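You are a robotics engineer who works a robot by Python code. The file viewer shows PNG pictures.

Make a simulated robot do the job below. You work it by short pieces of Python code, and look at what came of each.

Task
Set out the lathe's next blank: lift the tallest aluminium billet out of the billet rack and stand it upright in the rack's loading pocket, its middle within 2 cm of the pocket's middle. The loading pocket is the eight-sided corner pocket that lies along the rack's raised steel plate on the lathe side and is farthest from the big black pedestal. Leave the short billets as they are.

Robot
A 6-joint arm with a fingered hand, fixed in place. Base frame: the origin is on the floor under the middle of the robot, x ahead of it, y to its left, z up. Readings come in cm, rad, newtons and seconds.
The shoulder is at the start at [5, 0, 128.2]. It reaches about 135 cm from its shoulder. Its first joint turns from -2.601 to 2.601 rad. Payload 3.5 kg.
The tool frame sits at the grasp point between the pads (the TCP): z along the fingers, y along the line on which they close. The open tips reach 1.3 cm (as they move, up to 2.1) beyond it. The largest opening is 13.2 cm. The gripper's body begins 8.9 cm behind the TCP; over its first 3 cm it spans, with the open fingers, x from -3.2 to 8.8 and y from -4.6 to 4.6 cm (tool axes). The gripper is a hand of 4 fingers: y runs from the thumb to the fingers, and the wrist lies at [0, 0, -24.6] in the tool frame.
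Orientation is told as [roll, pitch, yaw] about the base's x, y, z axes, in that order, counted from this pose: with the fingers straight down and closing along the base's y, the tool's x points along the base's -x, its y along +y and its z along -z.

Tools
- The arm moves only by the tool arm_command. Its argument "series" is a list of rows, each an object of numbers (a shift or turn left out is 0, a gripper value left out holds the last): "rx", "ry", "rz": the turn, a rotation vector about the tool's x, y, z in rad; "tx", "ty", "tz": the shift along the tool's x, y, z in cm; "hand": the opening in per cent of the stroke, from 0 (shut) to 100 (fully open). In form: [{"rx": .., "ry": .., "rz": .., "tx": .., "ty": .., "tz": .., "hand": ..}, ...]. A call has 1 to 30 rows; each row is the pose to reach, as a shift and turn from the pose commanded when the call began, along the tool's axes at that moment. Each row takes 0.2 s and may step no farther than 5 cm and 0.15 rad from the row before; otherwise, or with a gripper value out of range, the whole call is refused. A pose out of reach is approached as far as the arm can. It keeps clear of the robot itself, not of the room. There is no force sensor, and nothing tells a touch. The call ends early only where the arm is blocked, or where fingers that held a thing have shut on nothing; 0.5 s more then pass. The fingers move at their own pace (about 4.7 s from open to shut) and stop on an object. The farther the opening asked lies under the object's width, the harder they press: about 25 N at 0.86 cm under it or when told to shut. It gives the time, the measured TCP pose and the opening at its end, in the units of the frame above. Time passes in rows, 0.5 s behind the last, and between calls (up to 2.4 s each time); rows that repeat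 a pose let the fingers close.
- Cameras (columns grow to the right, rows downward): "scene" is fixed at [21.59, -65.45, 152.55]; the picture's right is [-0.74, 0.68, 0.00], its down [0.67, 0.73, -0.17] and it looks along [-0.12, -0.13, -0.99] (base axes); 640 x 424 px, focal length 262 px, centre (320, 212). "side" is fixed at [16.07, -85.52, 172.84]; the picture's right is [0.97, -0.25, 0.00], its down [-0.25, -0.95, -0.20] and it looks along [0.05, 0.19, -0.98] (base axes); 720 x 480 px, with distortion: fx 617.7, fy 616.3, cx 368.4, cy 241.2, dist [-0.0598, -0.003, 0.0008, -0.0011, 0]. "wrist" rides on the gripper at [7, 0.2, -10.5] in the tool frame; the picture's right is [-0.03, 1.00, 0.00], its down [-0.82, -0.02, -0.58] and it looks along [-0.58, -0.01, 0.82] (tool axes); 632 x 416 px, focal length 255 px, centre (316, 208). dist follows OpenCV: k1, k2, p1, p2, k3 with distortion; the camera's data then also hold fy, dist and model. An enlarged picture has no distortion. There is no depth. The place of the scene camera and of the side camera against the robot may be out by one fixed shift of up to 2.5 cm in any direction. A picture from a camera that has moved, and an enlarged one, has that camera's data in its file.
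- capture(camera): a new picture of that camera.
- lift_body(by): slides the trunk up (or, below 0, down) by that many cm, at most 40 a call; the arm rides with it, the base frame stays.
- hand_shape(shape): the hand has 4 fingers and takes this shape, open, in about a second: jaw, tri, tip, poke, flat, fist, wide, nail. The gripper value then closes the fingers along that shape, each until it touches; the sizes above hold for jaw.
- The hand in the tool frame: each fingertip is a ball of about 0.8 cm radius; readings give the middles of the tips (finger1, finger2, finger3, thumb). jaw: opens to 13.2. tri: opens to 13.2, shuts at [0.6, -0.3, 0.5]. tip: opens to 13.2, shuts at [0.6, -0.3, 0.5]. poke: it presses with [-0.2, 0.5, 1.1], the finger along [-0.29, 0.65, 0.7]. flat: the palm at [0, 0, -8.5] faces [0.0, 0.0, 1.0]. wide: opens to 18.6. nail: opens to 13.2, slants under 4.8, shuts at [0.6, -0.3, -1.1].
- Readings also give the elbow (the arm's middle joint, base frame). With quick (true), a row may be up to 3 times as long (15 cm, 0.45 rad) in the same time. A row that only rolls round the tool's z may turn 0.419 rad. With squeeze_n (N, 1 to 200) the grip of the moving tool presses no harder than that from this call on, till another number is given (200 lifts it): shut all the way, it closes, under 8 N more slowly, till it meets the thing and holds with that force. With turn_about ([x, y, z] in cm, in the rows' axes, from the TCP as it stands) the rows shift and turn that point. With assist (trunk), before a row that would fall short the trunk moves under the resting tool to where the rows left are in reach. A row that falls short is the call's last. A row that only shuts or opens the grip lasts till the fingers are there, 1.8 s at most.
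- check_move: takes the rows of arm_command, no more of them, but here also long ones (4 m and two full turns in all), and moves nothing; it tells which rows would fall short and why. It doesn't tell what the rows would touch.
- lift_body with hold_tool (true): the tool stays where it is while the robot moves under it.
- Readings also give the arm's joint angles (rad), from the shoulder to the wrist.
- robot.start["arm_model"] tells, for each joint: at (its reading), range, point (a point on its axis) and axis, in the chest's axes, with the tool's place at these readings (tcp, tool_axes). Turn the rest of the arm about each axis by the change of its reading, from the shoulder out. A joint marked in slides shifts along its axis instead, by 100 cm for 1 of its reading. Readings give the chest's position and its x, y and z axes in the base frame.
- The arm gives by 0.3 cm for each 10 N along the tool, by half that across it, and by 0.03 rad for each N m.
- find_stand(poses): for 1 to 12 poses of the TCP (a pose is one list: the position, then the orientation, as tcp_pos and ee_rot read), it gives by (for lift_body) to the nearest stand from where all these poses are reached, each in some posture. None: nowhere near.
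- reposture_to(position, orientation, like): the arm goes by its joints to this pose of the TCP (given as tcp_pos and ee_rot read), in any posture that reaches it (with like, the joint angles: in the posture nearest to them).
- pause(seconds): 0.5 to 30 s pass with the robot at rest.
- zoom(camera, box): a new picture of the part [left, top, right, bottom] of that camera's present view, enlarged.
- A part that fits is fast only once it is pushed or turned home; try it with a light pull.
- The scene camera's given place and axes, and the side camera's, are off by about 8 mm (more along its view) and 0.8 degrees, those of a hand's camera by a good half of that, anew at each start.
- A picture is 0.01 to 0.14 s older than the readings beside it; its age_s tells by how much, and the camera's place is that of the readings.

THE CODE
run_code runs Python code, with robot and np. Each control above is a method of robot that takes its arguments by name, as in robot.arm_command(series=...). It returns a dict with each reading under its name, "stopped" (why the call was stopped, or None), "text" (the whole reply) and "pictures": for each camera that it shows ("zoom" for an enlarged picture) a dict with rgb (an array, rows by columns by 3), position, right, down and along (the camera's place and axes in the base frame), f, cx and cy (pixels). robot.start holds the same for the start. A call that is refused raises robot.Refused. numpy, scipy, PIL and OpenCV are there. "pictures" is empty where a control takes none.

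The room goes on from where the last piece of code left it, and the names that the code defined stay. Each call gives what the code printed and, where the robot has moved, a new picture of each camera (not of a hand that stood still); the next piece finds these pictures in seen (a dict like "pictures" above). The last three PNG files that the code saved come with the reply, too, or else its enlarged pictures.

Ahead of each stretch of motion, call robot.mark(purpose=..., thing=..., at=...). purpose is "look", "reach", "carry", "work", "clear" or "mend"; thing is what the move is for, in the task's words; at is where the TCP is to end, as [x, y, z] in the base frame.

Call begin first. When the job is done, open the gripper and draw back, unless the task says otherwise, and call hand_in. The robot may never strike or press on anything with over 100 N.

Request:
begin()

```text
The code runs in /workdir/runs/start0.
time: 0.0
tcp_pos: [-10.79, -64.61, 103.56]
ee_rot: [0.0, 0.0, 0.0]
gripper_width: 13.19
shape: jaw
fingertips: [[1.86, 7.4, 0.52], [-1.84, 7.36, 0.45], [-1.82, -7.29, 0.47], [1.79, -7.45, 0.49]]
joint angles: [1.81, 0.0, 0.093, 0.093, 0.0, -1.571, 2.902]
elbow: [-8.42, -54.99, 128.06]
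trunk travel left (down, up): [-94.7, 2.3]
chest position: [-0.06, 0.09, 128.23]
chest axes: [[1.0, 0.0, 0.0], [0.0, 1.0, 0.0], [0.0, 0.0, 1.0]]
at 0 s; pictures: scene, wrist, side
```

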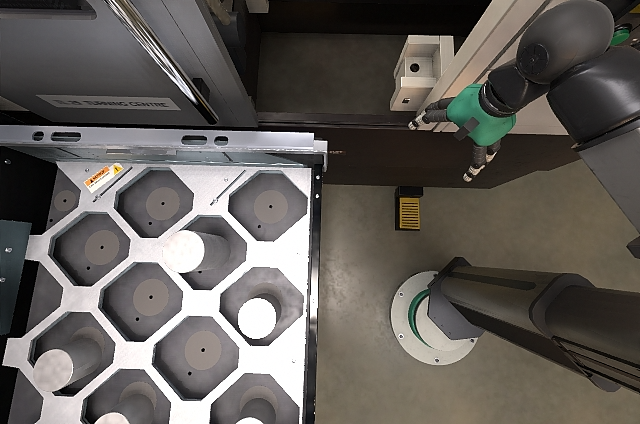

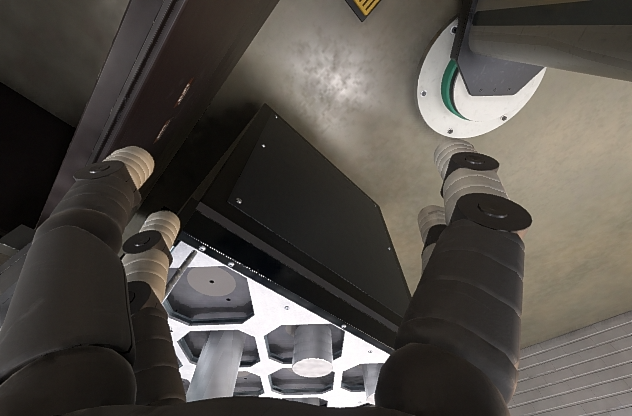

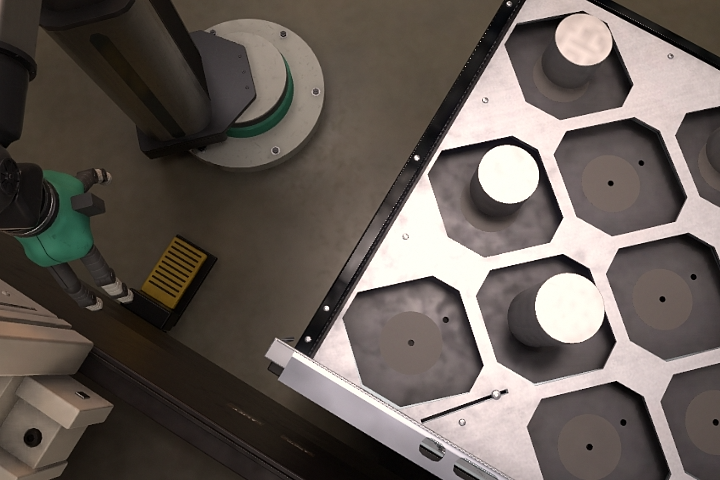

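```python
import numpy as np, cv2
from PIL import Image
S=robot.start
print(S.keys())
for k,v in S.items():
    if k not in('pictures','text'): print(k,v)
for c,p in S['pictures'].items():
    print(c,{k:(v if k!='rgb' else v.shape) for k,v in p.items()})
    Image.fromarray(p['rgb']).resize((p['rgb'].shape[1]*2,p['rgb'].shape[0]*2),Image.LANCZOS).save(f'{c}0.png')
```

```text
dict_keys(['stopped', 'text', 'time', 'tcp_pos', 'ee_rot', 'gripper_width', 'shape', 'fingertips', 'joint angles', 'elbow', 'trunk travel left (down, up)', 'chest position', 'chest axes', 'pictures', 'arm_model'])
stopped None
time 0.0
tcp_pos [-10.79, -64.61, 103.56]
ee_rot [0.0, 0.0, 0.0]
gripper_width 13.19
shape jaw
fingertips [[1.86, 7.4, 0.52], [-1.84, 7.36, 0.45], [-1.82, -7.29, 0.47], [1.79, -7.45, 0.49]]
joint angles [1.81, 0.0, 0.093, 0.093, 0.0, -1.571, 2.902]
elbow [-8.42, -54.99, 128.06]
trunk travel left (down, up) [-94.7, 2.3]
chest position [-0.06, 0.09, 128.23]
chest axes [[1.0, 0.0, 0.0], [0.0, 1.0, 0.0], [0.0, 0.0, 1.0]]
arm_model {'at': [1.8106, 0.00017, 0.09285, 0.09285, 0.0, -1.5708, 2.90178], 'range': [[-2.56563, 2.56563], [0.0, 0.0], [0.0, 0.31416], [0.0, 0.31416], [-2.86234, 2.86234], [-2.00713, 2.00713], [-3.00197, 3.00197]], 'point': [[5.0, 0.0, -11.0], [5.0, 0.0, 0.0], [-5.75, -43.99, 0.0], [-8.43, -54.94, 0.0], [-8.43, -54.94, 0.0], [-10.81, -64.66, 0.0], [-10.81, -64.66, -6.5]], 'axis': [[0.0, 0.0, -1.0], [0.0, 0.0, 0.0], [-0.2375, -0.9714, 0.0], [-0.2375, -0.9714, 0.0], [-0.2375, -0.9714, 0.0], [-0.9714, 0.2375, 0.0001], [0.0, 0.0, -1.0]], 'slides': [False, False, True, True, False, False, False], 'tcp': [-10.81, -64.66, -24.63], 'tool_axes': [[-1.0, 0.0, 0.0], [0.0, 1.0, 0.0], [0.0, 0.0, -1.0]]}
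scene {'position': array([ 21.59, -65.45, 152.55]), 'right': array([-0.7363,  0.6766,  0.    ]), 'down': array([ 0.6668,  0.7256, -0.1701]), 'along': array([-0.1151, -0.1252, -0.9854]), 'f': 262.4, 'cx': 320.0, 'cy': 212.0, 'age_s': 0.075, 'rgb': (424, 640, 3)}
wrist {'position': array([-17.69, -64.46, 113.97]), 'right': array([ 2.500e-02,  9.997e-01, -3.000e-04]), 'down': array([ 0.8161, -0.0203,  0.5776]), 'along': array([ 0.5774, -0.0147, -0.8164]), 'f': 255.3, 'cx': 316.0, 'cy': 208.0, 'age_s': 0.089, 'rgb': (416, 632, 3)}
side {'position': array([ 16.07, -85.52, 172.84]), 'right': array([ 0.967 , -0.2547,  0.    ]), 'down': array([-0.2498, -0.9483, -0.1959]), 'along': array([ 0.0499,  0.1894, -0.9806]), 'f': 617.7, 'cx': 368.4, 'cy': 241.2, 'fy': 616.3, 'dist': array([-0.0598, -0.003 ,  0.0008, -0.0011,  0.    ]), 'model': 'radial', 'age_s': 0.09, 'rgb': (480, 720, 3)}
at 0 s; pictures: scene0.png, wrist0.png, side0.png
```

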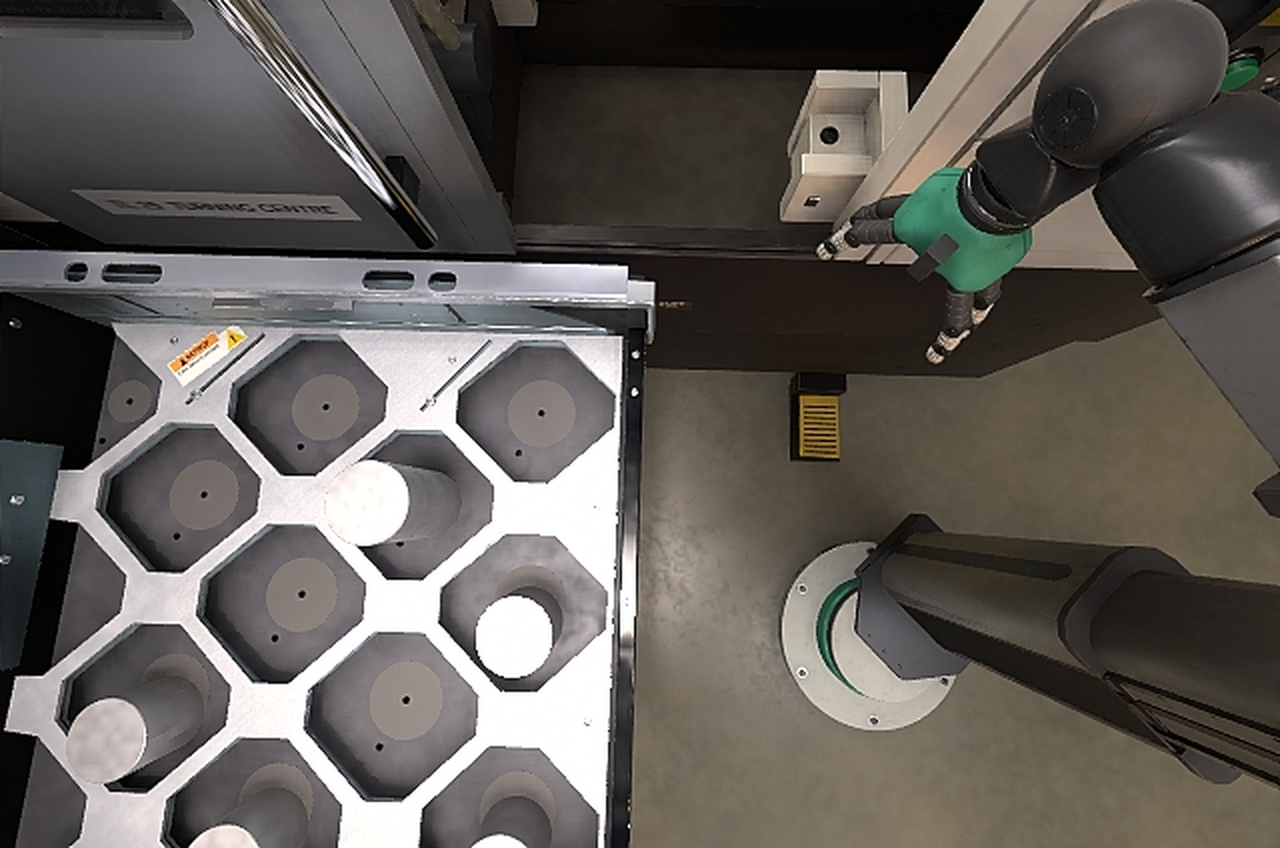

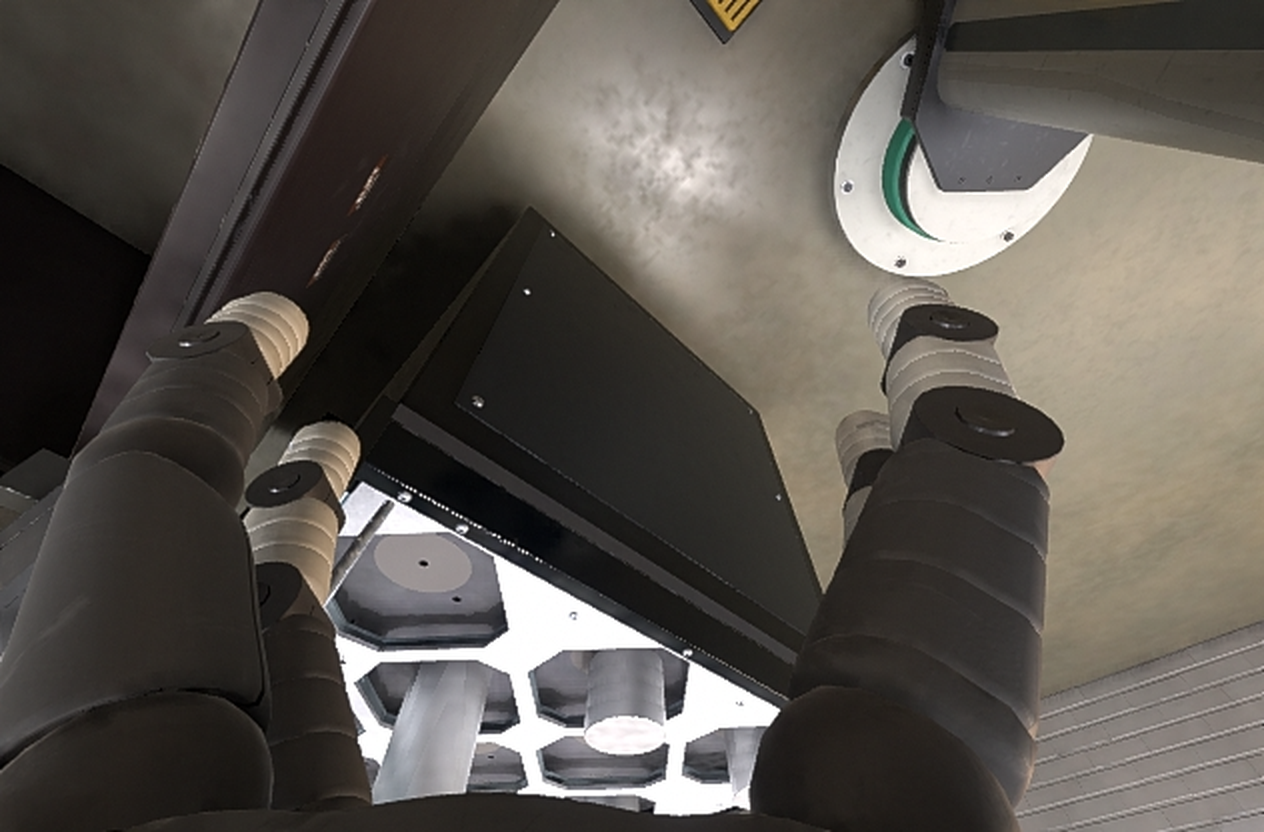

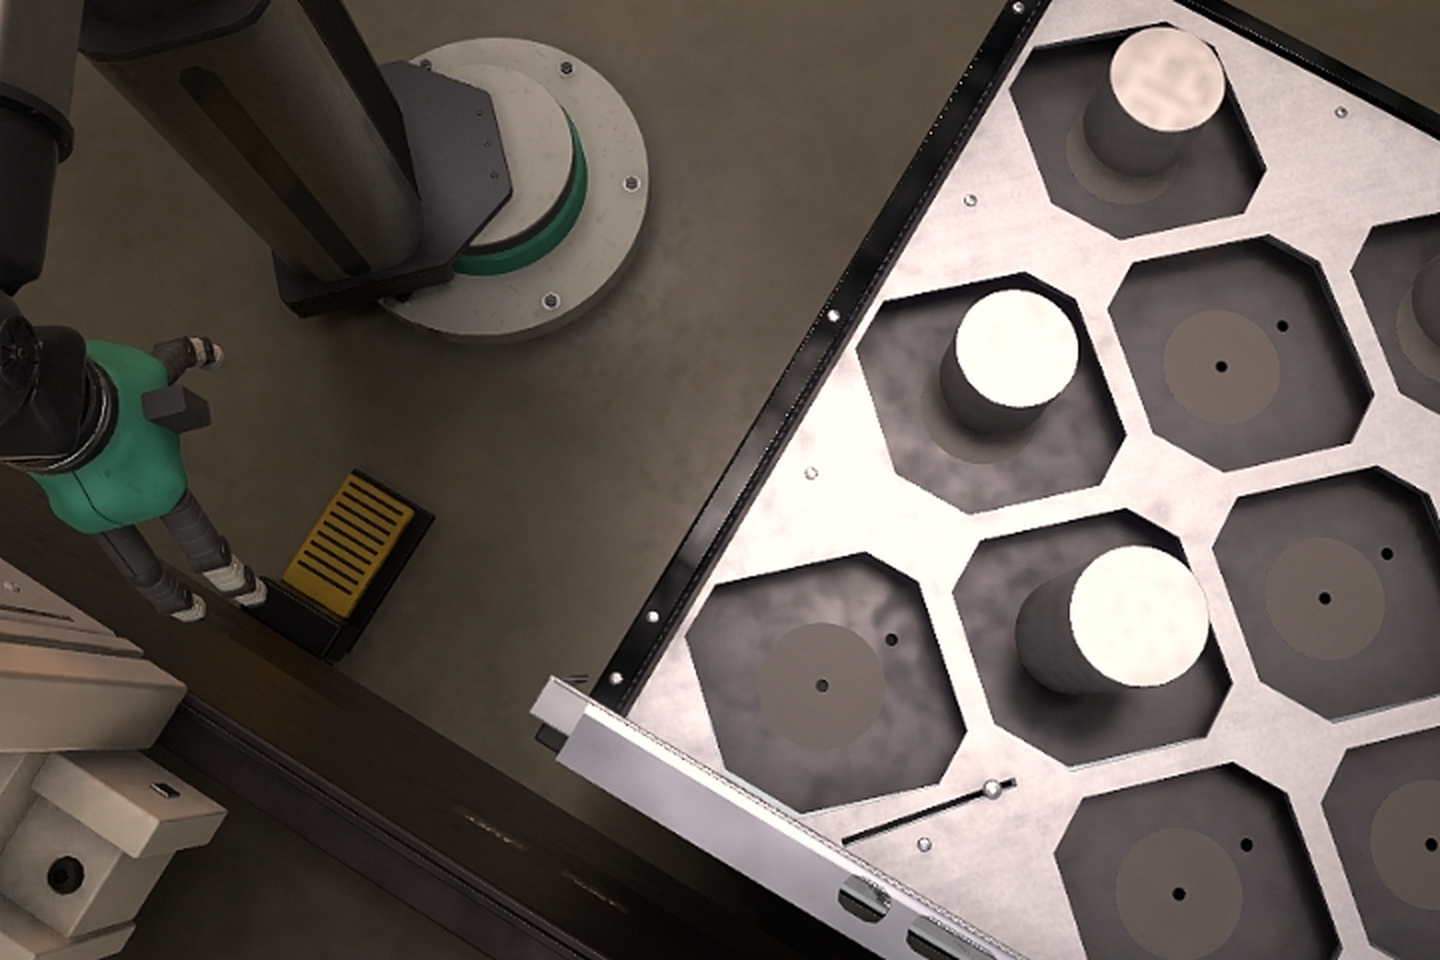

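```python
Z={}
def zoom(cam,box,name):
    r=robot.zoom(camera=cam,box=box); p=r['pictures']['zoom']; Z[name]=p
    print(name,{k:(v if k!='rgb' else v.shape) for k,v in p.items()})
    Image.fromarray(p['rgb']).save(name+'.png'); return p
zoom('scene',[0,110,330,424],'z1');
zoom('scene',[140,150,330,300],'z2');
zoom('scene',[0,280,320,424],'z3');
```

```text
z1 {'position': array([ 21.59, -65.45, 152.55]), 'right': array([-0.7363,  0.6766,  0.    ]), 'down': array([ 0.6668,  0.7256, -0.1701]), 'along': array([-0.1151, -0.1252, -0.9854]), 'f': 354.3, 'cx': 432.1, 'cy': 137.7, 'age_s': 0.075, 'rgb': (424, 640, 3)}
z2 {'position': array([ 21.59, -65.45, 152.55]), 'right': array([-0.7363,  0.6766,  0.    ]), 'down': array([ 0.6668,  0.7256, -0.1701]), 'along': array([-0.1151, -0.1252, -0.9854]), 'f': 741.6, 'cx': 560.3, 'cy': 175.3, 'age_s': 0.075, 'rgb': (424, 640, 3)}
z3 {'position': array([ 21.59, -65.45, 152.55]), 'right': array([-0.7363,  0.6766,  0.    ]), 'down': array([ 0.6668,  0.7256, -0.1701]), 'along': array([-0.1151, -0.1252, -0.9854]), 'f': 524.7, 'cx': 640.0, 'cy': 0.0, 'age_s': 0.075, 'rgb': (424, 640, 3)}
at 0 s; pictures: z1.png, z2.png, z3.png
```

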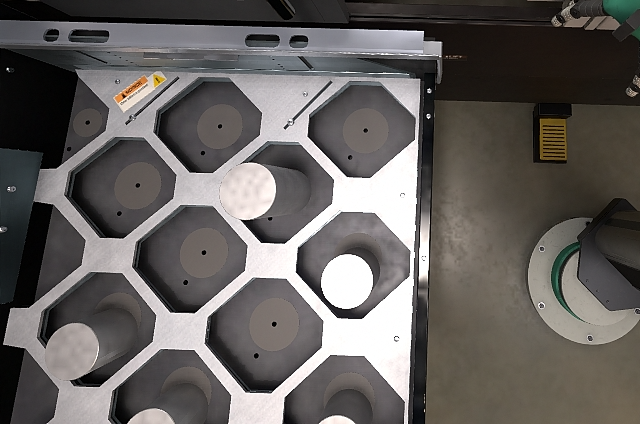

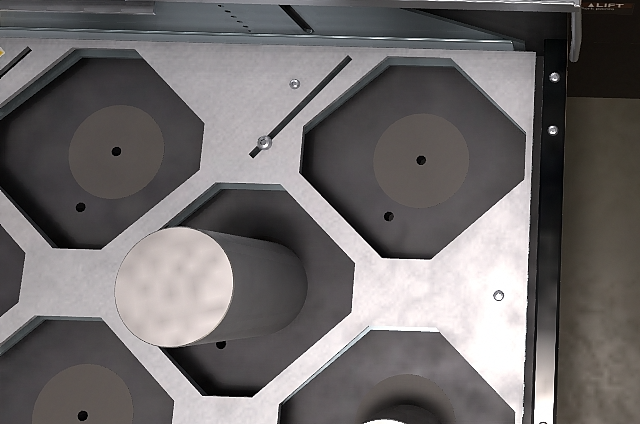

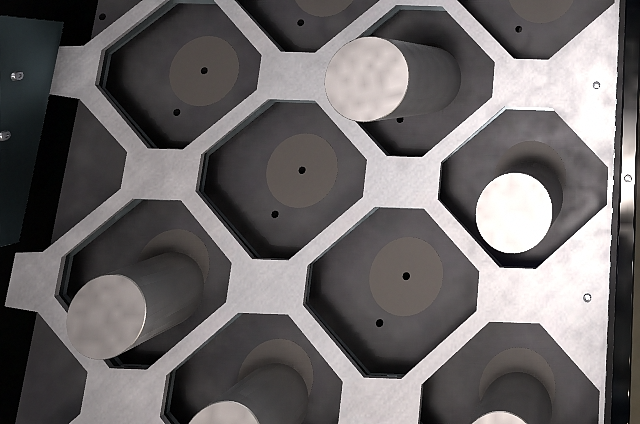

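```python
zoom('side',[320,240,620,440],'s1');
zoom('side',[400,0,720,260],'s2');
zoom('wrist',[150,230,430,416],'w1');
```

```text
s1 {'position': array([ 16.07, -85.52, 172.84]), 'right': array([ 0.967 , -0.2547,  0.    ]), 'down': array([-0.2498, -0.9483, -0.1959]), 'along': array([ 0.0499,  0.1894, -0.9806]), 'f': 1459.0, 'cx': 114.7, 'cy': 3.2, 'age_s': 0.09, 'rgb': (482, 720, 3)}
s2 {'position': array([ 16.07, -85.52, 172.84]), 'right': array([ 0.967 , -0.2547,  0.    ]), 'down': array([-0.2498, -0.9483, -0.1959]), 'along': array([ 0.0499,  0.1894, -0.9806]), 'f': 1105.6, 'cx': 34.9, 'cy': 448.0, 'age_s': 0.09, 'rgb': (482, 720, 3)}
w1 {'position': array([-17.69, -64.46, 113.97]), 'right': array([ 2.500e-02,  9.997e-01, -3.000e-04]), 'down': array([ 0.8161, -0.0203,  0.5776]), 'along': array([ 0.5774, -0.0147, -0.8164]), 'f': 571.1, 'cx': 374.2, 'cy': -49.2, 'age_s': 0.089, 'rgb': (416, 632, 3)}
at 0 s; pictures: s1.png, s2.png, w1.png
```

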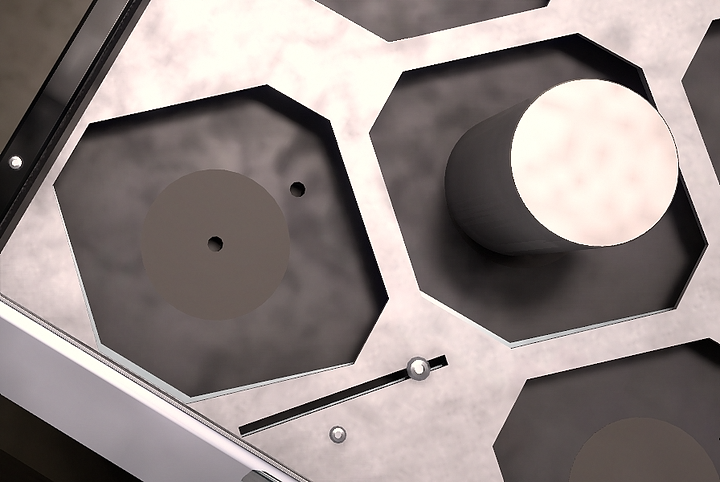

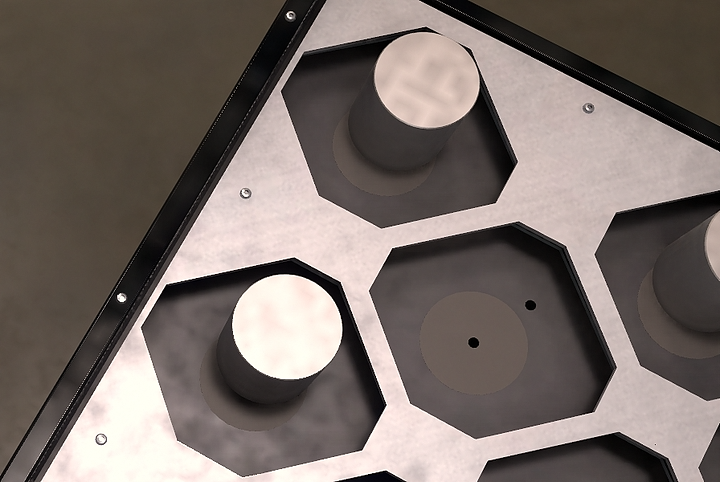

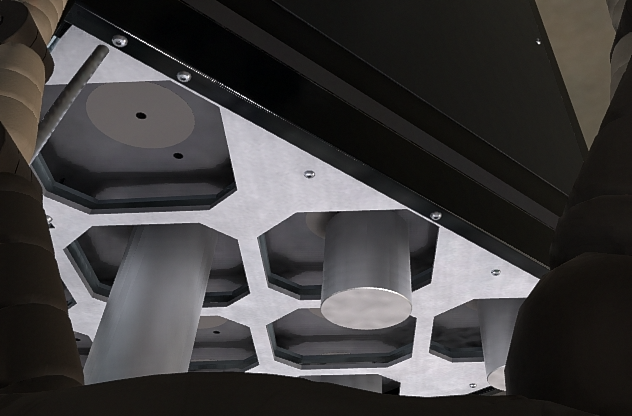

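```python
def ray(p,u,v):
    if 'dist' in p and p.get('dist') is not None:
        K=np.array([[p['f'],0,p['cx']],[0,p['fy'],p['cy']],[0,0,1]])
        x,y=cv2.undistortPoints(np.array([[[u,v]]],float),K,np.array(p['dist']))[0,0]
    else:
        x=(u-p['cx'])/p['f']; y=(v-p['cy'])/p['f']
    d=p['along']+x*p['right']+y*p['down']
    return np.array(p['position'],float), d/np.linalg.norm(d)
def tri(obs):
    A=np.zeros((3,3));b=np.zeros(3);R=[]
    for p,u,v in obs:
        o,d=ray(p,u,v);M=np.eye(3)-np.outer(d,d);A+=M;b+=M@o;R.append((o,M))
    X=np.linalg.solve(A,b)
    return X.round(2),[round(float(np.linalg.norm(M@(X-o))),2) for o,M in R]
def onz(p,u,v,z):
    o,d=ray(p,u,v);return o+d*(z-o[2])/d[2]
def proj(p,X):
    D=np.array(X,float)-p['position']; x=D@p['right']/(D@p['along']); y=D@p['down']/(D@p['along'])
    if p.get('dist') is not None:
        k1,k2,p1,p2,k3=p['dist'];r2=x*x+y*y;s=1+k1*r2+k2*r2**2+k3*r2**3
        x,y=x*s+2*p1*x*y+p2*(r2+2*x*x),y*s+p1*(r2+2*y*y)+2*p2*x*y
        return np.array([p['cx']+p['f']*x,p['cy']+p['fy']*y]).T
    return np.array([p['cx']+p['f']*x,p['cy']+p['f']*y]).T
F={'hole':[('z2',421,160),('s1',215.5,243.5),('w1',141,115.5)],
'hole2':[('z2',389,216.5),('s1',297.5,189),('w1',178,156)],
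'screwA':[('z2',498.5,295.5),('s2',101,439),('w1',309,174)],
'screwB':[('z3',587.5,297.5),('s2',245.5,193),('w1',495.5,272)],
'edge1':[('z2',553,130),('s1',15.5,162),('w1',184,77)],
'edge2':[('z3',628,178),('s2',122,297.5),('w1',436,215.5)],
'slotscrew':[('z2',264,143),('s1',418,368.5)],
'screwC':[('z2',294.5,84),('s1',338,434.5)],
'tall':[('z2',174,286.5),('s1',594.5,163)],
'short1':[('z3',513.5,213),('s2',287,326.5),('w1',366,308)],
'hole3':[('z3',406,276),('s2',474,342.5)],
}
for k,o in F.items():
    ob=[(Z[n],u,v) for n,u,v in o]
    print(k,tri(ob),'| scene-side',tri(ob[:2]), ('| scene-wr',tri([ob[0],ob[2]]),'side-wr',tri(ob[1:])) if len(ob)>2 else '')
```

```text
hole (array([ 22.34, -84.8 ,  81.94]), [0.14, 0.85, 0.92]) | scene-side (array([ 22.46, -84.1 ,  84.21]), [0.22, 0.22]) ('| scene-wr', (array([ 22.13, -85.21,  81.73]), [0.49, 0.49]), 'side-wr', (array([ 22.41, -84.88,  81.91]), [0.88, 0.88]))
hole2 (array([ 28.2 , -82.85,  81.87]), [0.26, 0.8, 0.98]) | scene-side (array([ 28.2 , -82.22,  83.55]), [0.23, 0.23]) ('| scene-wr', (array([ 28.01, -83.21,  81.69]), [0.59, 0.59]), 'side-wr', (array([ 28.26, -82.99,  81.88]), [0.88, 0.88]))
screwA (array([ 25.37, -70.02,  85.8 ]), [0.41, 0.79, 1.03]) | scene-side (array([ 25.35, -69.62,  87.58]), [0.28, 0.28]) ('| scene-wr', (array([ 25.1 , -70.34,  85.7 ]), [0.67, 0.67]), 'side-wr', (array([ 25.57, -70.21,  85.73]), [0.89, 0.89]))
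screwB (array([ 42.81, -52.56,  85.67]), [0.75, 0.64, 1.11]) | scene-side (array([ 43.06, -51.77,  84.93]), [0.41, 0.41]) ('| scene-wr', (array([ 42.43, -52.84,  85.71]), [0.88, 0.88]), 'side-wr', (array([ 43.21, -52.82,  85.52]), [0.81, 0.81]))
edge1 (array([ 11.82, -77.35,  87.28]), [0.2, 0.89, 0.88]) | scene-side (array([ 12.27, -76.86,  89.88]), [0.25, 0.25]) ('| scene-wr', (array([ 11.5 , -77.7 ,  87.16]), [0.44, 0.44]), 'side-wr', (array([ 11.98, -77.44,  87.15]), [0.87, 0.87]))
edge2 (array([ 30.02, -59.27,  86.93]), [0.59, 0.74, 1.04]) | scene-side (array([ 29.84, -59.04,  88.43]), [0.4, 0.4]) ('| scene-wr', (array([ 29.65, -59.56,  86.92]), [0.75, 0.75]), 'side-wr', (array([ 30.39, -59.46,  86.75]), [0.84, 0.84]))
slotscrew (array([ 31.63, -93.89,  87.46]), [0.06, 0.06]) | scene-side (array([ 31.63, -93.89,  87.46]), [0.06, 0.06]) 
screwC (array([ 26.15, -96.14,  87.81]), [0.08, 0.08]) | scene-side (array([ 26.15, -96.14,  87.81]), [0.08, 0.08]) 
tall (array([ 41.52, -85.39,  97.91]), [0.01, 0.01]) | scene-side (array([ 41.52, -85.39,  97.91]), [0.01, 0.01]) 
short1 (array([ 41.69, -65.63,  89.34]), [0.56, 0.65, 1.13]) | scene-side (array([ 41.73, -65.07,  89.5 ]), [0.21, 0.21]) ('| scene-wr', (array([ 41.56, -65.9 ,  89.21]), [0.83, 0.83]), 'side-wr', (array([ 41.78, -65.91,  89.38]), [0.87, 0.87]))
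hole3 (array([ 59.71, -68.44,  80.49]), [0.28, 0.28]) | scene-side (array([ 59.71, -68.44,  80.49]), [0.28, 0.28])
at 0 s; pictures: none, as the robot has not moved
```

```python
zoom('scene',[10,300,190,424],'z4');
zoom('scene',[395,95,525,195],'z5');
zoom('side',[20,150,200,330],'s3');
```

```text
z4 {'position': array([ 21.59, -65.45, 152.55]), 'right': array([-0.7363,  0.6766,  0.    ]), 'down': array([ 0.6668,  0.7256, -0.1701]), 'along': array([-0.1151, -0.1252, -0.9854]), 'f': 897.1, 'cx': 1072.3, 'cy': -300.9, 'age_s': 0.075, 'rgb': (424, 640, 3)}
z5 {'position': array([ 21.59, -65.45, 152.55]), 'right': array([-0.7363,  0.6766,  0.    ]), 'down': array([ 0.6668,  0.7256, -0.1701]), 'along': array([-0.1151, -0.1252, -0.9854]), 'f': 1112.4, 'cx': -273.6, 'cy': 496.1, 'age_s': 0.075, 'rgb': (424, 640, 3)}
s3 {'position': array([ 16.07, -85.52, 172.84]), 'right': array([ 0.967 , -0.2547,  0.    ]), 'down': array([-0.2498, -0.9483, -0.1959]), 'along': array([ 0.0499,  0.1894, -0.9806]), 'f': 1617.6, 'cx': 1002.2, 'cy': 244.7, 'age_s': 0.09, 'rgb': (482, 720, 3)}
at 0 s; pictures: z4.png, z5.png, s3.png
```

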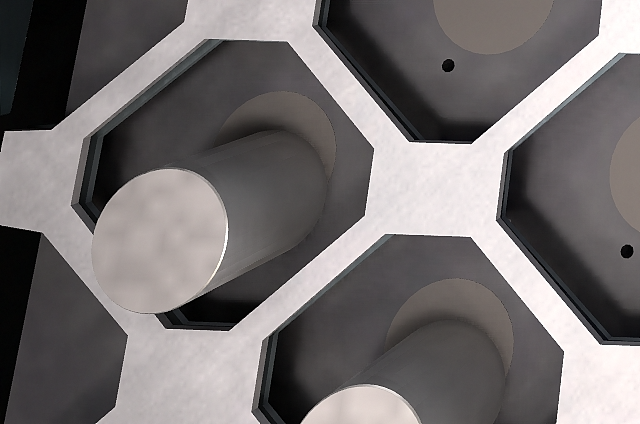

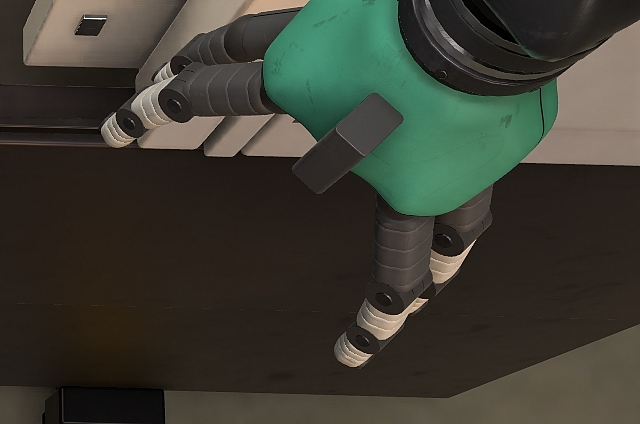

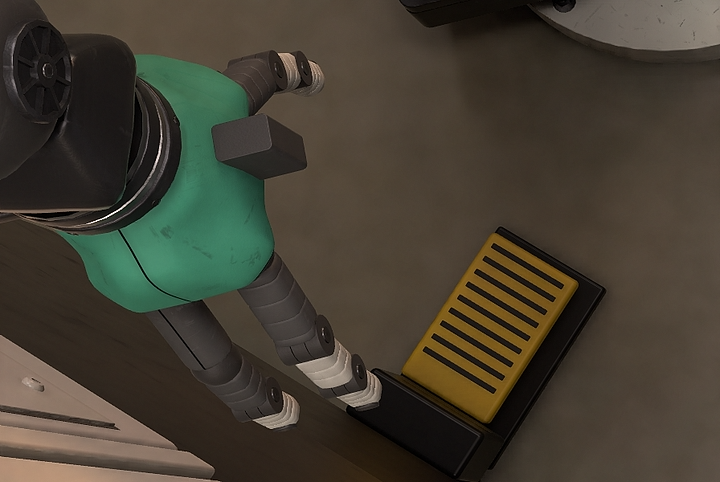

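```python
from scipy.spatial.transform import Rotation as Rot
R0=np.array([[-1,0,0],[0,1,0],[0,0,-1.]]).T
def Rtool(rpy): return Rot.from_euler('xyz',rpy).as_matrix()@R0
tips=[np.array(S['tcp_pos'])+Rtool(S['ee_rot'])@np.array(t) for t in S['fingertips']]
for t in tips: print(t.round(2),proj(Z['z5'],t).round(1),proj(Z['s3'],t).round(1),(2*proj(S['pictures']['wrist'],t)).round(1))
for c in ['scene','side','wrist']:
    print(c,[ (2*proj(S['pictures'][c],X)).round(0) for X in ([0,0,0],[5,0,0],[5,0,3])])
zoom('scene',[375,255,505,380],'z6');
zoom('side',[160,0,360,190],'s4');
zoom('wrist',[400,0,570,150],'w2');
```

```text
[-12.65 -57.21 103.04] [388.9 314.7] [220.3 110.6] [953.2 313.8]
[ -8.95 -57.25 103.11] [335.4 365.7] [301.6  90.8] [906.8 442.4]
[ -8.97 -71.9  103.09] [106.6 147.2] [360.  407.2] [369.3 451.8]
[-12.58 -72.06 103.07] [156.4  97.8] [278.  432.2] [313.3 331.8]
scene [array([858., 638.]), array([846., 651.]), array([850., 654.])]
side [array([489., 196.]), array([521., 188.]), array([518., 179.])]
wrist [array([956., 153.]), array([948., 180.]), array([955., 183.])]
z6 {'position': array([ 21.59, -65.45, 152.55]), 'right': array([-0.7363,  0.6766,  0.    ]), 'down': array([ 0.6668,  0.7256, -0.1701]), 'along': array([-0.1151, -0.1252, -0.9854]), 'f': 889.9, 'cx': -87.0, 'cy': -145.9, 'age_s': 0.075, 'rgb': (424, 640, 3)}
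s4 {'position': array([ 16.07, -85.52, 172.84]), 'right': array([ 0.967 , -0.2547,  0.    ]), 'down': array([-0.2498, -0.9483, -0.1959]), 'along': array([ 0.0499,  0.1894, -0.9806]), 'f': 1530.3, 'cx': 632.5, 'cy': 609.2, 'age_s': 0.09, 'rgb': (482, 720, 3)}
w2 {'position': array([-17.69, -64.46, 113.97]), 'right': array([ 2.500e-02,  9.997e-01, -3.000e-04]), 'down': array([ 0.8161, -0.0203,  0.5776]), 'along': array([ 0.5774, -0.0147, -0.8164]), 'f': 708.1, 'cx': -152.7, 'cy': 576.9, 'age_s': 0.089, 'rgb': (416, 632, 3)}
at 0 s; pictures: z6.png, s4.png, w2.png
```

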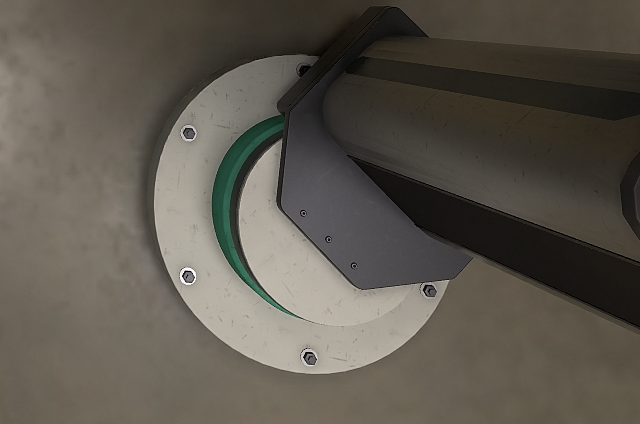

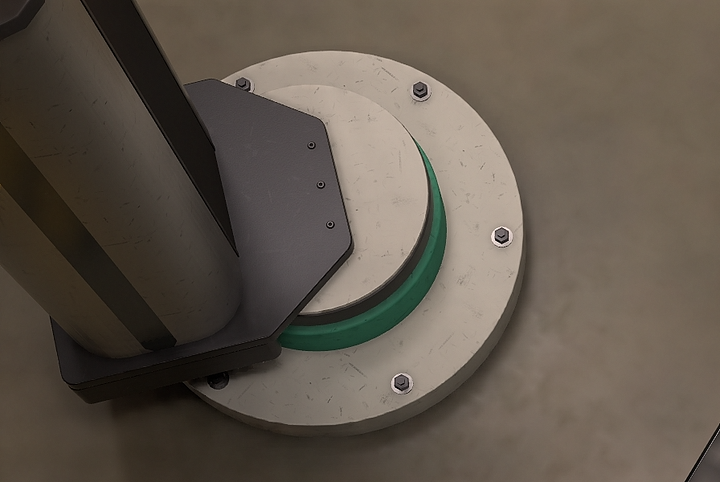

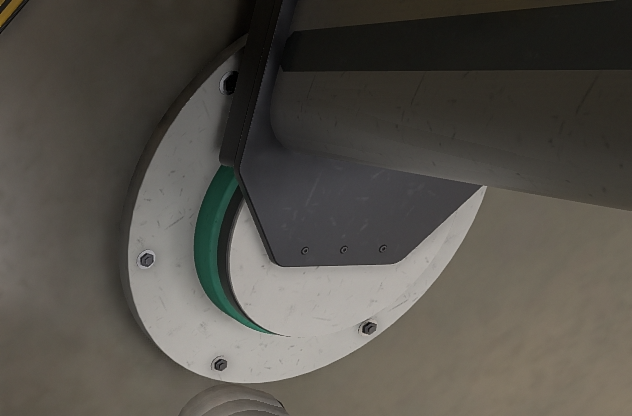

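```python
from scipy.optimize import least_squares
F.update({
'b0':[('z6',189,133),('s4',402,382.5),('w2',147,260)],
'b1':[('z6',188,276),('s4',502,235.5),('w2',220,365)],
'b2':[('z6',309.5,357.5),('s4',420.5,90),('w2',369,328)],
'b3':[('z6',429,290),('s4',242,84)],
'p0':[('z6',303.5,213),('s4',330.5,224.5),('w2',305,250)],
'p1':[('z6',329,239.5),('s4',321,184.5),('w2',344.5,249.5)],
'p2':[('z6',353.5,266),('s4',311.5,145.5),('w2',383.5,248.5)],
'f2':[('z5',350,351),('s3',309,80)],
'f3':[('z5',117,132),('s3',366,392)],
'hole4':[('z3',379.5,323),('s2',530.5,305)],
# target pocket's upper corners
'c1':[('z2',429.5,259),('s1',267.5,84.5),('w1',236.5,189.5)],
'c2':[('z2',381,257.5),('s1',330.5,120.5),('w1',209,210.5)],
'c3':[('z2',299.5,172.5),('s1',388.5,298),('w1',91,214)],
'c4':[('z2',302,129),('s1',354.5,363.5)],
'c5':[('z2',388,57),('s1',190,403.5)],
'c6':[('z2',446,58),('s1',97,350)],
'c7':[('z2',525.5,133),('s1',53,185)],
'c8':[('z2',524,180),('s1',89,123),('w1',219,103.5)],
})
camof=lambda n:{'z':'scene','s':'side','w':'wrist'}[n[0]]
TOOLR={n:Rtool(S['ee_rot']) for n in Z if n[0]=='w'}
def corr(n,x):
    p=dict(Z[n]); c=camof(n); i={'scene':0,'side':1,'wrist':2}[c]
    dt=x[3+6*i:6+6*i].copy(); dr=x[6+6*i:9+6*i].copy()
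    if c!='wrist': dt=dt+x[:3]
    else: dt=TOOLR[n]@dt; dr=TOOLR[n]@dr
    R=Rot.from_rotvec(dr).as_matrix()
    p['position']=p['position']+dt
    for k in('right','down','along'): p[k]=R@p[k]
    return p
def BA(F,groups,skip=()):
    names=[k for k in F if k not in skip]
    X0=np.array([tri([(Z[n],u,v) for n,u,v in F[k]])[0] for k in names])
    def res(x,show=False):
        P=dict(zip(names,x[21:].reshape(-1,3))); C={n:corr(n,x) for n in Z}; r=[]
        for k in names:
            for n,u,v in F[k]:
                s=3 if k[0]=='f' else 1.0
                e=(proj(C[n],P[k])-[u,v]); r+=list(e/s)
                if show and np.linalg.norm(e)>2: print('  resid',k,n,e.round(1))
        r+=list(x[:3]/1.2)
        for i,(sp,sr) in enumerate([(.6,.009),(.6,.009),(.3,.005)]):
            r+=list(x[3+6*i:6+6*i]/sp)+list(x[6+6*i:9+6*i]/sr)
        r+=list((P['f2']-tips[1])/.3)+list((P['f3']-tips[2])/.3)
        r+=list(((P['b0']+P['b3'])[:2]/2-[4.94,0.09])/.3)+list(((P['b0']+P['b2']-P['b1'])[:2]-[4.94,0.09])/.4)
        for g in groups:
            z=np.array([P[k][2] for k in g]); r+=list((z-z.mean())/.1)
        return np.array(r)
    s=least_squares(res,np.r_[np.zeros(21),X0.ravel()],loss='soft_l1',x_scale='jac')
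    res(s.x,True)
    cov=np.linalg.inv(s.jac.T@s.jac); sd=np.sqrt(np.diag(cov))
    print('cost',s.cost,'\ncams',s.x[:21].round(3))
    P=dict(zip(names,s.x[21:].reshape(-1,3)))
    for i,k in enumerate(names): print(k,P[k].round(2),sd[21+3*i:24+3*i].round(2))
    return s.x[:21],P
G=[['b0','b1','b2','b3'],['p0','p1','p2'],['hole','hole2','hole3','hole4'],['screwA','screwB','screwC'],['edge1','edge2'],['c%d'%i for i in range(1,9)]]
xc,P=BA(F,G)
```

```text
resid c5 z2 [-2.5  0.2]
  resid c6 z2 [ 4.9 -0.3]
  resid c8 w1 [0.6 2.1]
cost 43.22178256690887 
cams [-0.145 -0.967  0.875 -0.096  0.153 -0.397  0.003 -0.026 -0.021  0.059
 -0.406  0.953  0.    -0.006 -0.007 -0.243  0.971 -0.136  0.    -0.012
  0.006]
hole [ 23.47 -85.48  81.74] [0.5  0.49 0.44]
hole2 [ 29.43 -83.56  81.77] [0.55 0.5  0.44]
screwA [ 26.59 -70.44  85.78] [0.51 0.4  0.42]
screwB [ 44.5  -52.86  85.81] [0.68 0.46 0.43]
edge1 [ 12.79 -77.78  86.94] [0.39 0.38 0.39]
edge2 [ 31.4  -59.54  86.95] [0.56 0.39 0.4 ]
slotscrew [ 32.73 -95.7   85.9 ] [0.61 0.61 0.56]
screwC [ 27.05 -98.07  85.79] [0.56 0.61 0.43]
tall [ 42.67 -86.92  97.67] [0.69 0.57 0.51]
short1 [ 43.12 -66.16  89.64] [0.66 0.47 0.44]
hole3 [ 61.   -69.89  81.76] [0.86 0.61 0.46]
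b0 [  6.97 -20.98   4.53] [0.76 0.22 0.97]
b1 [22.74 -6.17  4.54] [0.88 0.32 0.97]
b2 [17.82 14.88  4.52] [0.95 0.34 0.97]
b3 [-2.89 21.11  4.54] [0.94 0.35 0.97]
p0 [ 4.08 -4.76 14.85] [0.77 0.33 0.99]
p1 [ 4.15  0.28 14.85] [0.8  0.35 0.99]
p2 [ 4.2   5.24 14.85] [0.82 0.38 0.99]
f2 [ -8.65 -57.3  103.01] [0.29 0.24 0.28]
f3 [ -8.83 -72.1  103.01] [0.26 0.28 0.27]
hole4 [ 67.01 -67.94  81.76] [0.93 0.65 0.46]
c1 [ 28.91 -77.11  85.66] [0.53 0.45 0.42]
c2 [ 32.01 -80.24  85.71] [0.56 0.48 0.42]
c3 [ 32.28 -91.34  85.69] [0.59 0.57 0.43]
c4 [ 29.24 -94.46  85.63] [0.57 0.59 0.43]
c5 [ 19.12 -94.1   85.63] [0.49 0.55 0.42]
c6 [ 14.7  -89.73  85.65] [0.44 0.49 0.42]
c7 [ 14.61 -79.59  85.63] [0.42 0.4  0.42]
c8 [ 17.68 -76.52  85.51] [0.43 0.39 0.43]
at 0 s; pictures: none, as the robot has not moved
```

```python
def BA(F,groups,skip=(),ring=True):
    names=[k for k in F if k not in skip]
    X0=np.array([tri([(Z[n],u,v) for n,u,v in F[k]])[0] for k in names])
    used={n for k in names for n,_,_ in F[k]}
    def res(x,show=False):
        P=dict(zip(names,x[21:].reshape(-1,3))); C={n:corr(n,x) for n in used}; r=[]
        for k in names:
            for n,u,v in F[k]:
                s=3 if k[0]=='f' else 1.0
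                e=(proj(C[n],P[k])-[u,v]); r+=list(e/s)
                if show and np.linalg.norm(e)>2: print('  resid',k,n,e.round(1))
        r+=list(x[:3]/1.2)
        for i,(sp,sr) in enumerate([(.6,.009),(.6,.009),(.3,.005)]):
            r+=list(x[3+6*i:6+6*i]/sp)+list(x[6+6*i:9+6*i]/sr)
        r+=list((P['f2']-tips[1])/.3)+list((P['f3']-tips[2])/.3)
        if ring: r+=list(((P['b0']+P['b3'])[:2]/2)/.3)+list(((P['b0']+P['b2']-P['b1'])[:2])/.4)
        for g in groups:
            z=np.array([P[k][2] for k in g if k in P]); r+=list((z-z.mean())/.1)
        return np.array(r)
    s=least_squares(res,np.r_[np.zeros(21),X0.ravel()],loss='soft_l1',x_scale='jac')
    res(s.x,True)
    cov=np.linalg.inv(s.jac.T@s.jac); sd=np.sqrt(np.diag(cov))
    print('cost',s.cost,'\ncams',s.x[:21].round(3))
    P=dict(zip(names,s.x[21:].reshape(-1,3)))
    for i,k in enumerate(names): print(k,P[k].round(2),sd[21+3*i:24+3*i].round(2))
    return s.x[:21],P
xc,P=BA(F,G,skip=('c6',),ring=False)
xc,P=BA(F,G,skip=('c6',))
```

```text
resid c5 z2 [-2.2  0.4]
cost 14.64941878879841 
cams [ 0.    -0.546 -0.499 -0.342  0.036 -0.562  0.003 -0.008 -0.011  0.342
 -0.166  0.339  0.001  0.009  0.004 -0.133  0.942 -0.067 -0.001 -0.001
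 -0.002]
hole [ 22.31 -84.68  81.83] [0.55 0.41 0.56]
hole2 [ 28.1  -82.73  81.84] [0.63 0.4  0.56]
screwA [ 25.26 -69.95  85.78] [0.58 0.32 0.5 ]
screwB [ 42.48 -52.67  85.77] [0.84 0.44 0.51]
edge1 [ 11.88 -77.27  87.02] [0.4  0.33 0.47]
edge2 [ 29.82 -59.28  86.98] [0.64 0.36 0.48]
slotscrew [ 31.51 -94.55  85.81] [0.68 0.54 0.62]
screwC [ 26.   -96.92  85.78] [0.6  0.56 0.52]
tall [ 41.3  -85.89  97.13] [0.81 0.46 0.48]
short1 [ 41.36 -65.63  89.44] [0.81 0.37 0.48]
hole3 [ 58.53 -69.11  81.83] [1.09 0.44 0.57]
b0 [  4.4  -22.27   8.15] [0.57 0.99 2.11]
b1 [19.54 -7.89  8.15] [0.77 1.25 2.11]
b2 [14.55 12.42  8.15] [0.75 1.62 2.11]
b3 [-5.62 18.46  8.15] [0.62 1.71 2.11]
p0 [ 1.63 -6.68 18.28] [0.54 1.24 1.91]
p1 [ 1.65 -1.81 18.29] [0.55 1.33 1.91]
p2 [ 1.65  2.98 18.28] [0.56 1.42 1.91]
f2 [ -9.02 -57.48 103.08] [0.22 0.29 0.26]
f3 [ -9.03 -71.98 103.09] [0.22 0.26 0.26]
hole4 [ 64.28 -67.17  81.83] [1.19 0.46 0.57]
c1 [ 27.58 -76.45  85.65] [0.61 0.35 0.51]
c2 [ 30.64 -79.47  85.69] [0.66 0.38 0.51]
c3 [ 31.01 -90.29  85.66] [0.67 0.48 0.51]
c4 [ 28.09 -93.37  85.62] [0.63 0.52 0.51]
c5 [ 18.21 -93.14  85.63] [0.5  0.5  0.51]
c7 [ 13.65 -79.02  85.64] [0.42 0.34 0.51]
c8 [ 16.62 -75.98  85.54] [0.46 0.33 0.51]
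  resid c5 z2 [-2.2  0.3]
cost 15.830188996866806 
cams [ 1.580e-01 -7.570e-01  2.030e-01 -2.600e-01  1.530e-01 -5.310e-01
  5.000e-03 -1.300e-02 -1.300e-02  3.130e-01 -3.590e-01  6.730e-01
  3.000e-03  6.000e-03  2.000e-03 -5.900e-02  1.043e+00 -1.190e-01
 -2.000e-03 -1.000e-03 -1.000e-03]
hole [ 22.89 -84.94  81.36] [0.39 0.37 0.39]
hole2 [ 28.79 -82.97  81.37] [0.43 0.37 0.39]
screwA [ 25.91 -69.97  85.38] [0.39 0.29 0.37]
screwB [ 43.49 -52.39  85.37] [0.52 0.31 0.37]
edge1 [ 12.28 -77.39  86.64] [0.3  0.31 0.35]
edge2 [ 30.57 -59.12  86.6 ] [0.42 0.28 0.36]
slotscrew [ 32.22 -95.    85.41] [0.49 0.46 0.51]
screwC [ 26.61 -97.4   85.37] [0.45 0.48 0.38]
tall [ 42.14 -86.22  97.  ] [0.59 0.4  0.42]
short1 [ 42.3 -65.6  89.1] [0.53 0.31 0.36]
hole3 [ 59.84 -69.16  81.36] [0.67 0.38 0.41]
b0 [  5.03 -20.93   5.35] [0.23 0.21 0.93]
b1 [20.56 -6.19  5.35] [0.3  0.29 0.93]
b2 [15.48 14.67  5.34] [0.29 0.33 0.93]
b3 [-5.16 20.84  5.35] [0.28 0.35 0.93]
p0 [ 2.17 -4.98 15.78] [0.23 0.32 0.92]
p1 [ 2.19  0.02 15.79] [0.23 0.34 0.92]
p2 [ 2.2   4.93 15.79] [0.24 0.37 0.92]
f2 [ -8.93 -57.32 103.05] [0.2  0.23 0.27]
f3 [ -8.97 -72.   103.02] [0.21 0.25 0.27]
hole4 [ 65.72 -67.18  81.36] [0.72 0.4  0.41]
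c1 [ 28.26 -76.59  85.25] [0.42 0.32 0.36]
c2 [ 31.36 -79.66  85.28] [0.45 0.35 0.37]
c3 [ 31.72 -90.67  85.25] [0.48 0.42 0.37]
c4 [ 28.74 -93.79  85.21] [0.46 0.45 0.37]
c5 [ 18.69 -93.54  85.22] [0.38 0.44 0.37]
c7 [ 14.08 -79.17  85.23] [0.31 0.32 0.37]
c8 [ 17.11 -76.09  85.14] [0.33 0.31 0.37]
at 0 s; pictures: none, as the robot has not moved
```

```python
C={n:corr(n,xc) for n in Z}
Rt=Rtool(S['ee_rot']); T0=np.array(S['tcp_pos'])
for nm,a,b in [('f3 j2',(175,104),(324,334)),('f3 j3',(128,123),(359,372)),('f2 j2',(384,298),(278,70)),('f2 j3',(362,341),(304,70))]:
    X,e=tri([(C['z5'],*a),(C['s3'],*b)]); print(nm,(Rt.T@(X-T0)).round(2),e)
zf=81.4
def circ(pts):
    pts=np.array(pts)[:,:2]; A=np.c_[2*pts,np.ones(len(pts))]; s=np.linalg.lstsq(A,(pts**2).sum(1),rcond=None)[0]
    return s[:2].round(2), round(2*np.sqrt(s[2]+s[0]**2+s[1]**2),2)
print('tall top',circ([onz(C['s1'],u,v,97) for u,v in [(511,160),(591,79),(678.5,165),(598,247)]]))
print('tall top',circ([onz(C['z2'],u,v,97) for u,v in [(115,288),(180,227),(233,281),(168,347)]]))
print('tall base',circ([onz(C['s1'],u,v,zf) for u,v in [(445,180),(455,145),(458,222),(480,244),(505,254)]]))
print('tall base',circ([onz(C['z2'],u,v,zf) for u,v in [(308,285),(299,258),(280,245),(300,313),(280,331)]]))
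print('far base',circ([onz(C['z4'],u,v,zf) for u,v in [(275,130),(310,143),(328,180),(318,224),(297,247)]]))
for z in (88,90,91,92,93,94,97): print(z,'far top',circ([onz(C['z4'],u,v,z) for u,v in [(92,252),(173,168),(228,228),(147,314)]]))
print('far2 base',circ([onz(C['z4'],u,v,zf) for u,v in [(453,320),(490,337),(506,378),(497,415),(420,330)]]))
for z in (88,89,90,91,92,94,97): print(z,'far2 top',circ([onz(C['z4'],u,v,z) for u,v in [(301,423),(325,398),(362,384),(400,395),(421,423)]]))
print('corner base',circ([onz(C['s2'],u,v,zf) for u,v in [(349,125),(358,153),(395,172),(425,165),(354,103)]]))
for z in (88,89,90,91,92,94,97): print(z,'corner top',circ([onz(C['s2'],u,v,z) for u,v in [(374,78),(425,31),(480,82),(428,129)]]))
oc=[onz(C['z2'],u,v,85.25) for u,v in [(429.5,259),(381,257.5),(299.5,172.5),(302,129),(388,57),(446,58),(525.5,133),(524,180)]]
print(np.round(oc,2),np.mean(oc,0))
# raised plate's top corner
print('plate corner',tri([(corr('z1',xc),423.5,31),(corr('z1',xc),423.5,31.1)]) if 0 else '')
Z['zfull']=S['pictures']['scene'];Z['sfull']=S['pictures']['side']
C={n:corr(n,xc) for n in Z}
for a,b in [((627/2,265/2),(557/2,759/2)),((655/2,282/2),(530/2,711/2))]:
    print(tri([(C['zfull'],*a),(C['sfull'],*b)]))
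```

```text
f3 j2 [-2.65 -5.86 -5.13] [0.01, 0.01]
f3 j3 [-2.54 -7.03 -1.76] [0.02, 0.02]
f2 j2 [-2.65  5.75 -5.04] [0.01, 0.01]
f2 j3 [-2.42  6.97 -1.5 ] [0.02, 0.02]
tall top (array([ 42.16, -86.18]), np.float64(8.76))
tall top (array([ 42.15, -86.24]), np.float64(8.75))
tall base (array([ 42.16, -86.14]), np.float64(8.9))
tall base (array([ 42.04, -86.04]), np.float64(8.77))
far base (array([ 82.7, -88.4]), np.float64(8.95))
88 far top (array([ 83.87, -88.9 ]), np.float64(8.98))
90 far top (array([ 81.93, -88.19]), np.float64(8.7))
91 far top (array([ 80.96, -87.83]), np.float64(8.56))
92 far top (array([ 79.99, -87.47]), np.float64(8.42))
93 far top (array([ 79.02, -87.12]), np.float64(8.28))
94 far top (array([ 78.05, -86.76]), np.float64(8.14))
97 far top (array([ 75.13, -85.7 ]), np.float64(7.72))
far2 base (array([ 80.77, -69.11]), np.float64(8.58))
88 far2 top (array([ 82.05, -69.24]), np.float64(8.92))
89 far2 top (array([ 81.11, -69.19]), np.float64(8.78))
90 far2 top (array([ 80.16, -69.14]), np.float64(8.64))
91 far2 top (array([ 79.22, -69.09]), np.float64(8.5))
92 far2 top (array([ 78.28, -69.05]), np.float64(8.36))
94 far2 top (array([ 76.39, -68.95]), np.float64(8.08))
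97 far2 top (array([ 73.56, -68.8 ]), np.float64(7.67))
corner base (array([ 59.71, -48.24]), np.float64(8.71))
88 corner top (array([ 60.48, -47.49]), np.float64(9.0))
89 corner top (array([ 59.97, -47.95]), np.float64(8.89))
90 corner top (array([ 59.46, -48.4 ]), np.float64(8.79))
91 corner top (array([ 58.94, -48.86]), np.float64(8.68))
92 corner top (array([ 58.43, -49.32]), np.float64(8.58))
94 corner top (array([ 57.41, -50.23]), np.float64(8.37))
97 corner top (array([ 55.87, -51.6 ]), np.float64(8.05))
[[ 28.25 -76.62  85.25]
 [ 31.34 -79.72  85.25]
 [ 31.68 -90.7   85.25]
 [ 28.88 -93.66  85.25]
 [ 18.52 -93.4   85.25]
 [ 14.62 -89.58  85.25]
 [ 14.09 -79.17  85.25]
 [ 17.18 -76.05  85.25]] [ 23.07125743 -84.86229744  85.25      ]
plate corner 
(array([  5.53, -85.5 , 100.51]), [0.05, 0.05])
(array([  4.48, -82.36,  99.75]), [0.08, 0.08])
at 0 s; pictures: none, as the robot has not moved
```

```python
a=onz(C['zfull'],627/2,294/2,100.5); b=onz(C['zfull'],100/2,290/2,100.5)
u=(b-a)[:2]/np.linalg.norm((b-a)[:2]); n=np.array([-u[1],u[0]])
print(a,b,u,n,'pocket to plate',n@(np.array([23,-84.9])-a[:2]))
a2=onz(C['zfull'],627/2,305/2,100.5); print(n@(np.array([23,-84.9])-a2[:2]))
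YAW=float(np.arctan2(u[0],-u[1])); print('yaw',YAW)
cmd={'p':np.array(S['tcp_pos'],float),'R':Rtool(S['ee_rot'])}
def rows_for(poses,hand=None):
    out=[]
    for i,(p,R) in enumerate(poses):
        t=cmd['R'].T@(np.array(p)-cmd['p']); r=Rot.from_matrix(cmd['R'].T@R).as_rotvec()
        d=dict(tx=float(t[0]),ty=float(t[1]),tz=float(t[2]),rx=float(r[0]),ry=float(r[1]),rz=float(r[2]))
        if hand is not None: d['hand']=float(hand[i] if np.ndim(hand) else hand)
        out.append(d)
    return out
Rg=Rtool([0,0,YAW])
for ps in ([[42.1,-86.2,103.5]],[[42.1,-86.2,103.5],[42.1,-86.2,99],[42.1,-86.2,95],[42.1,-86.2,102],[23,-84.9,102],[23,-84.9,95],[23,-84.9,105]]):
    print(robot.check_move(series=rows_for([(p,Rg) for p in ps]))['text'])
```

```text
[  7.66823415 -83.14323411 100.5       ] [  47.43839815 -121.424667    100.5       ] [ 0.72046287 -0.69349352] [0.69349352 0.72046287] pocket to plate 9.366795629473755
8.166039633593849
yaw 0.8044695299401333
every row is in reach
fingertips at the last pose, as now bent (base frame): [[35.5, -82.4, 103.0], [38.0, -79.8, 103.0], [48.7, -90.1, 103.0], [46.2, -92.7, 103.0]]
would fall short: row 2, 3, 4, 5, 6, 7 (row 2: the arm can't take that pose from this posture; short by 4.5 cm and 0.0 rad; no clear posture reaches the last pose from here; with assist the robot looks for a place from which the rows are in reach)
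fingertips at the last pose, as now bent (base frame): [[16.4, -81.1, 104.5], [18.9, -78.5, 104.5], [29.6, -88.8, 104.5], [27.1, -91.4, 104.5]]
at 0 s; pictures: scene, wrist, side
```

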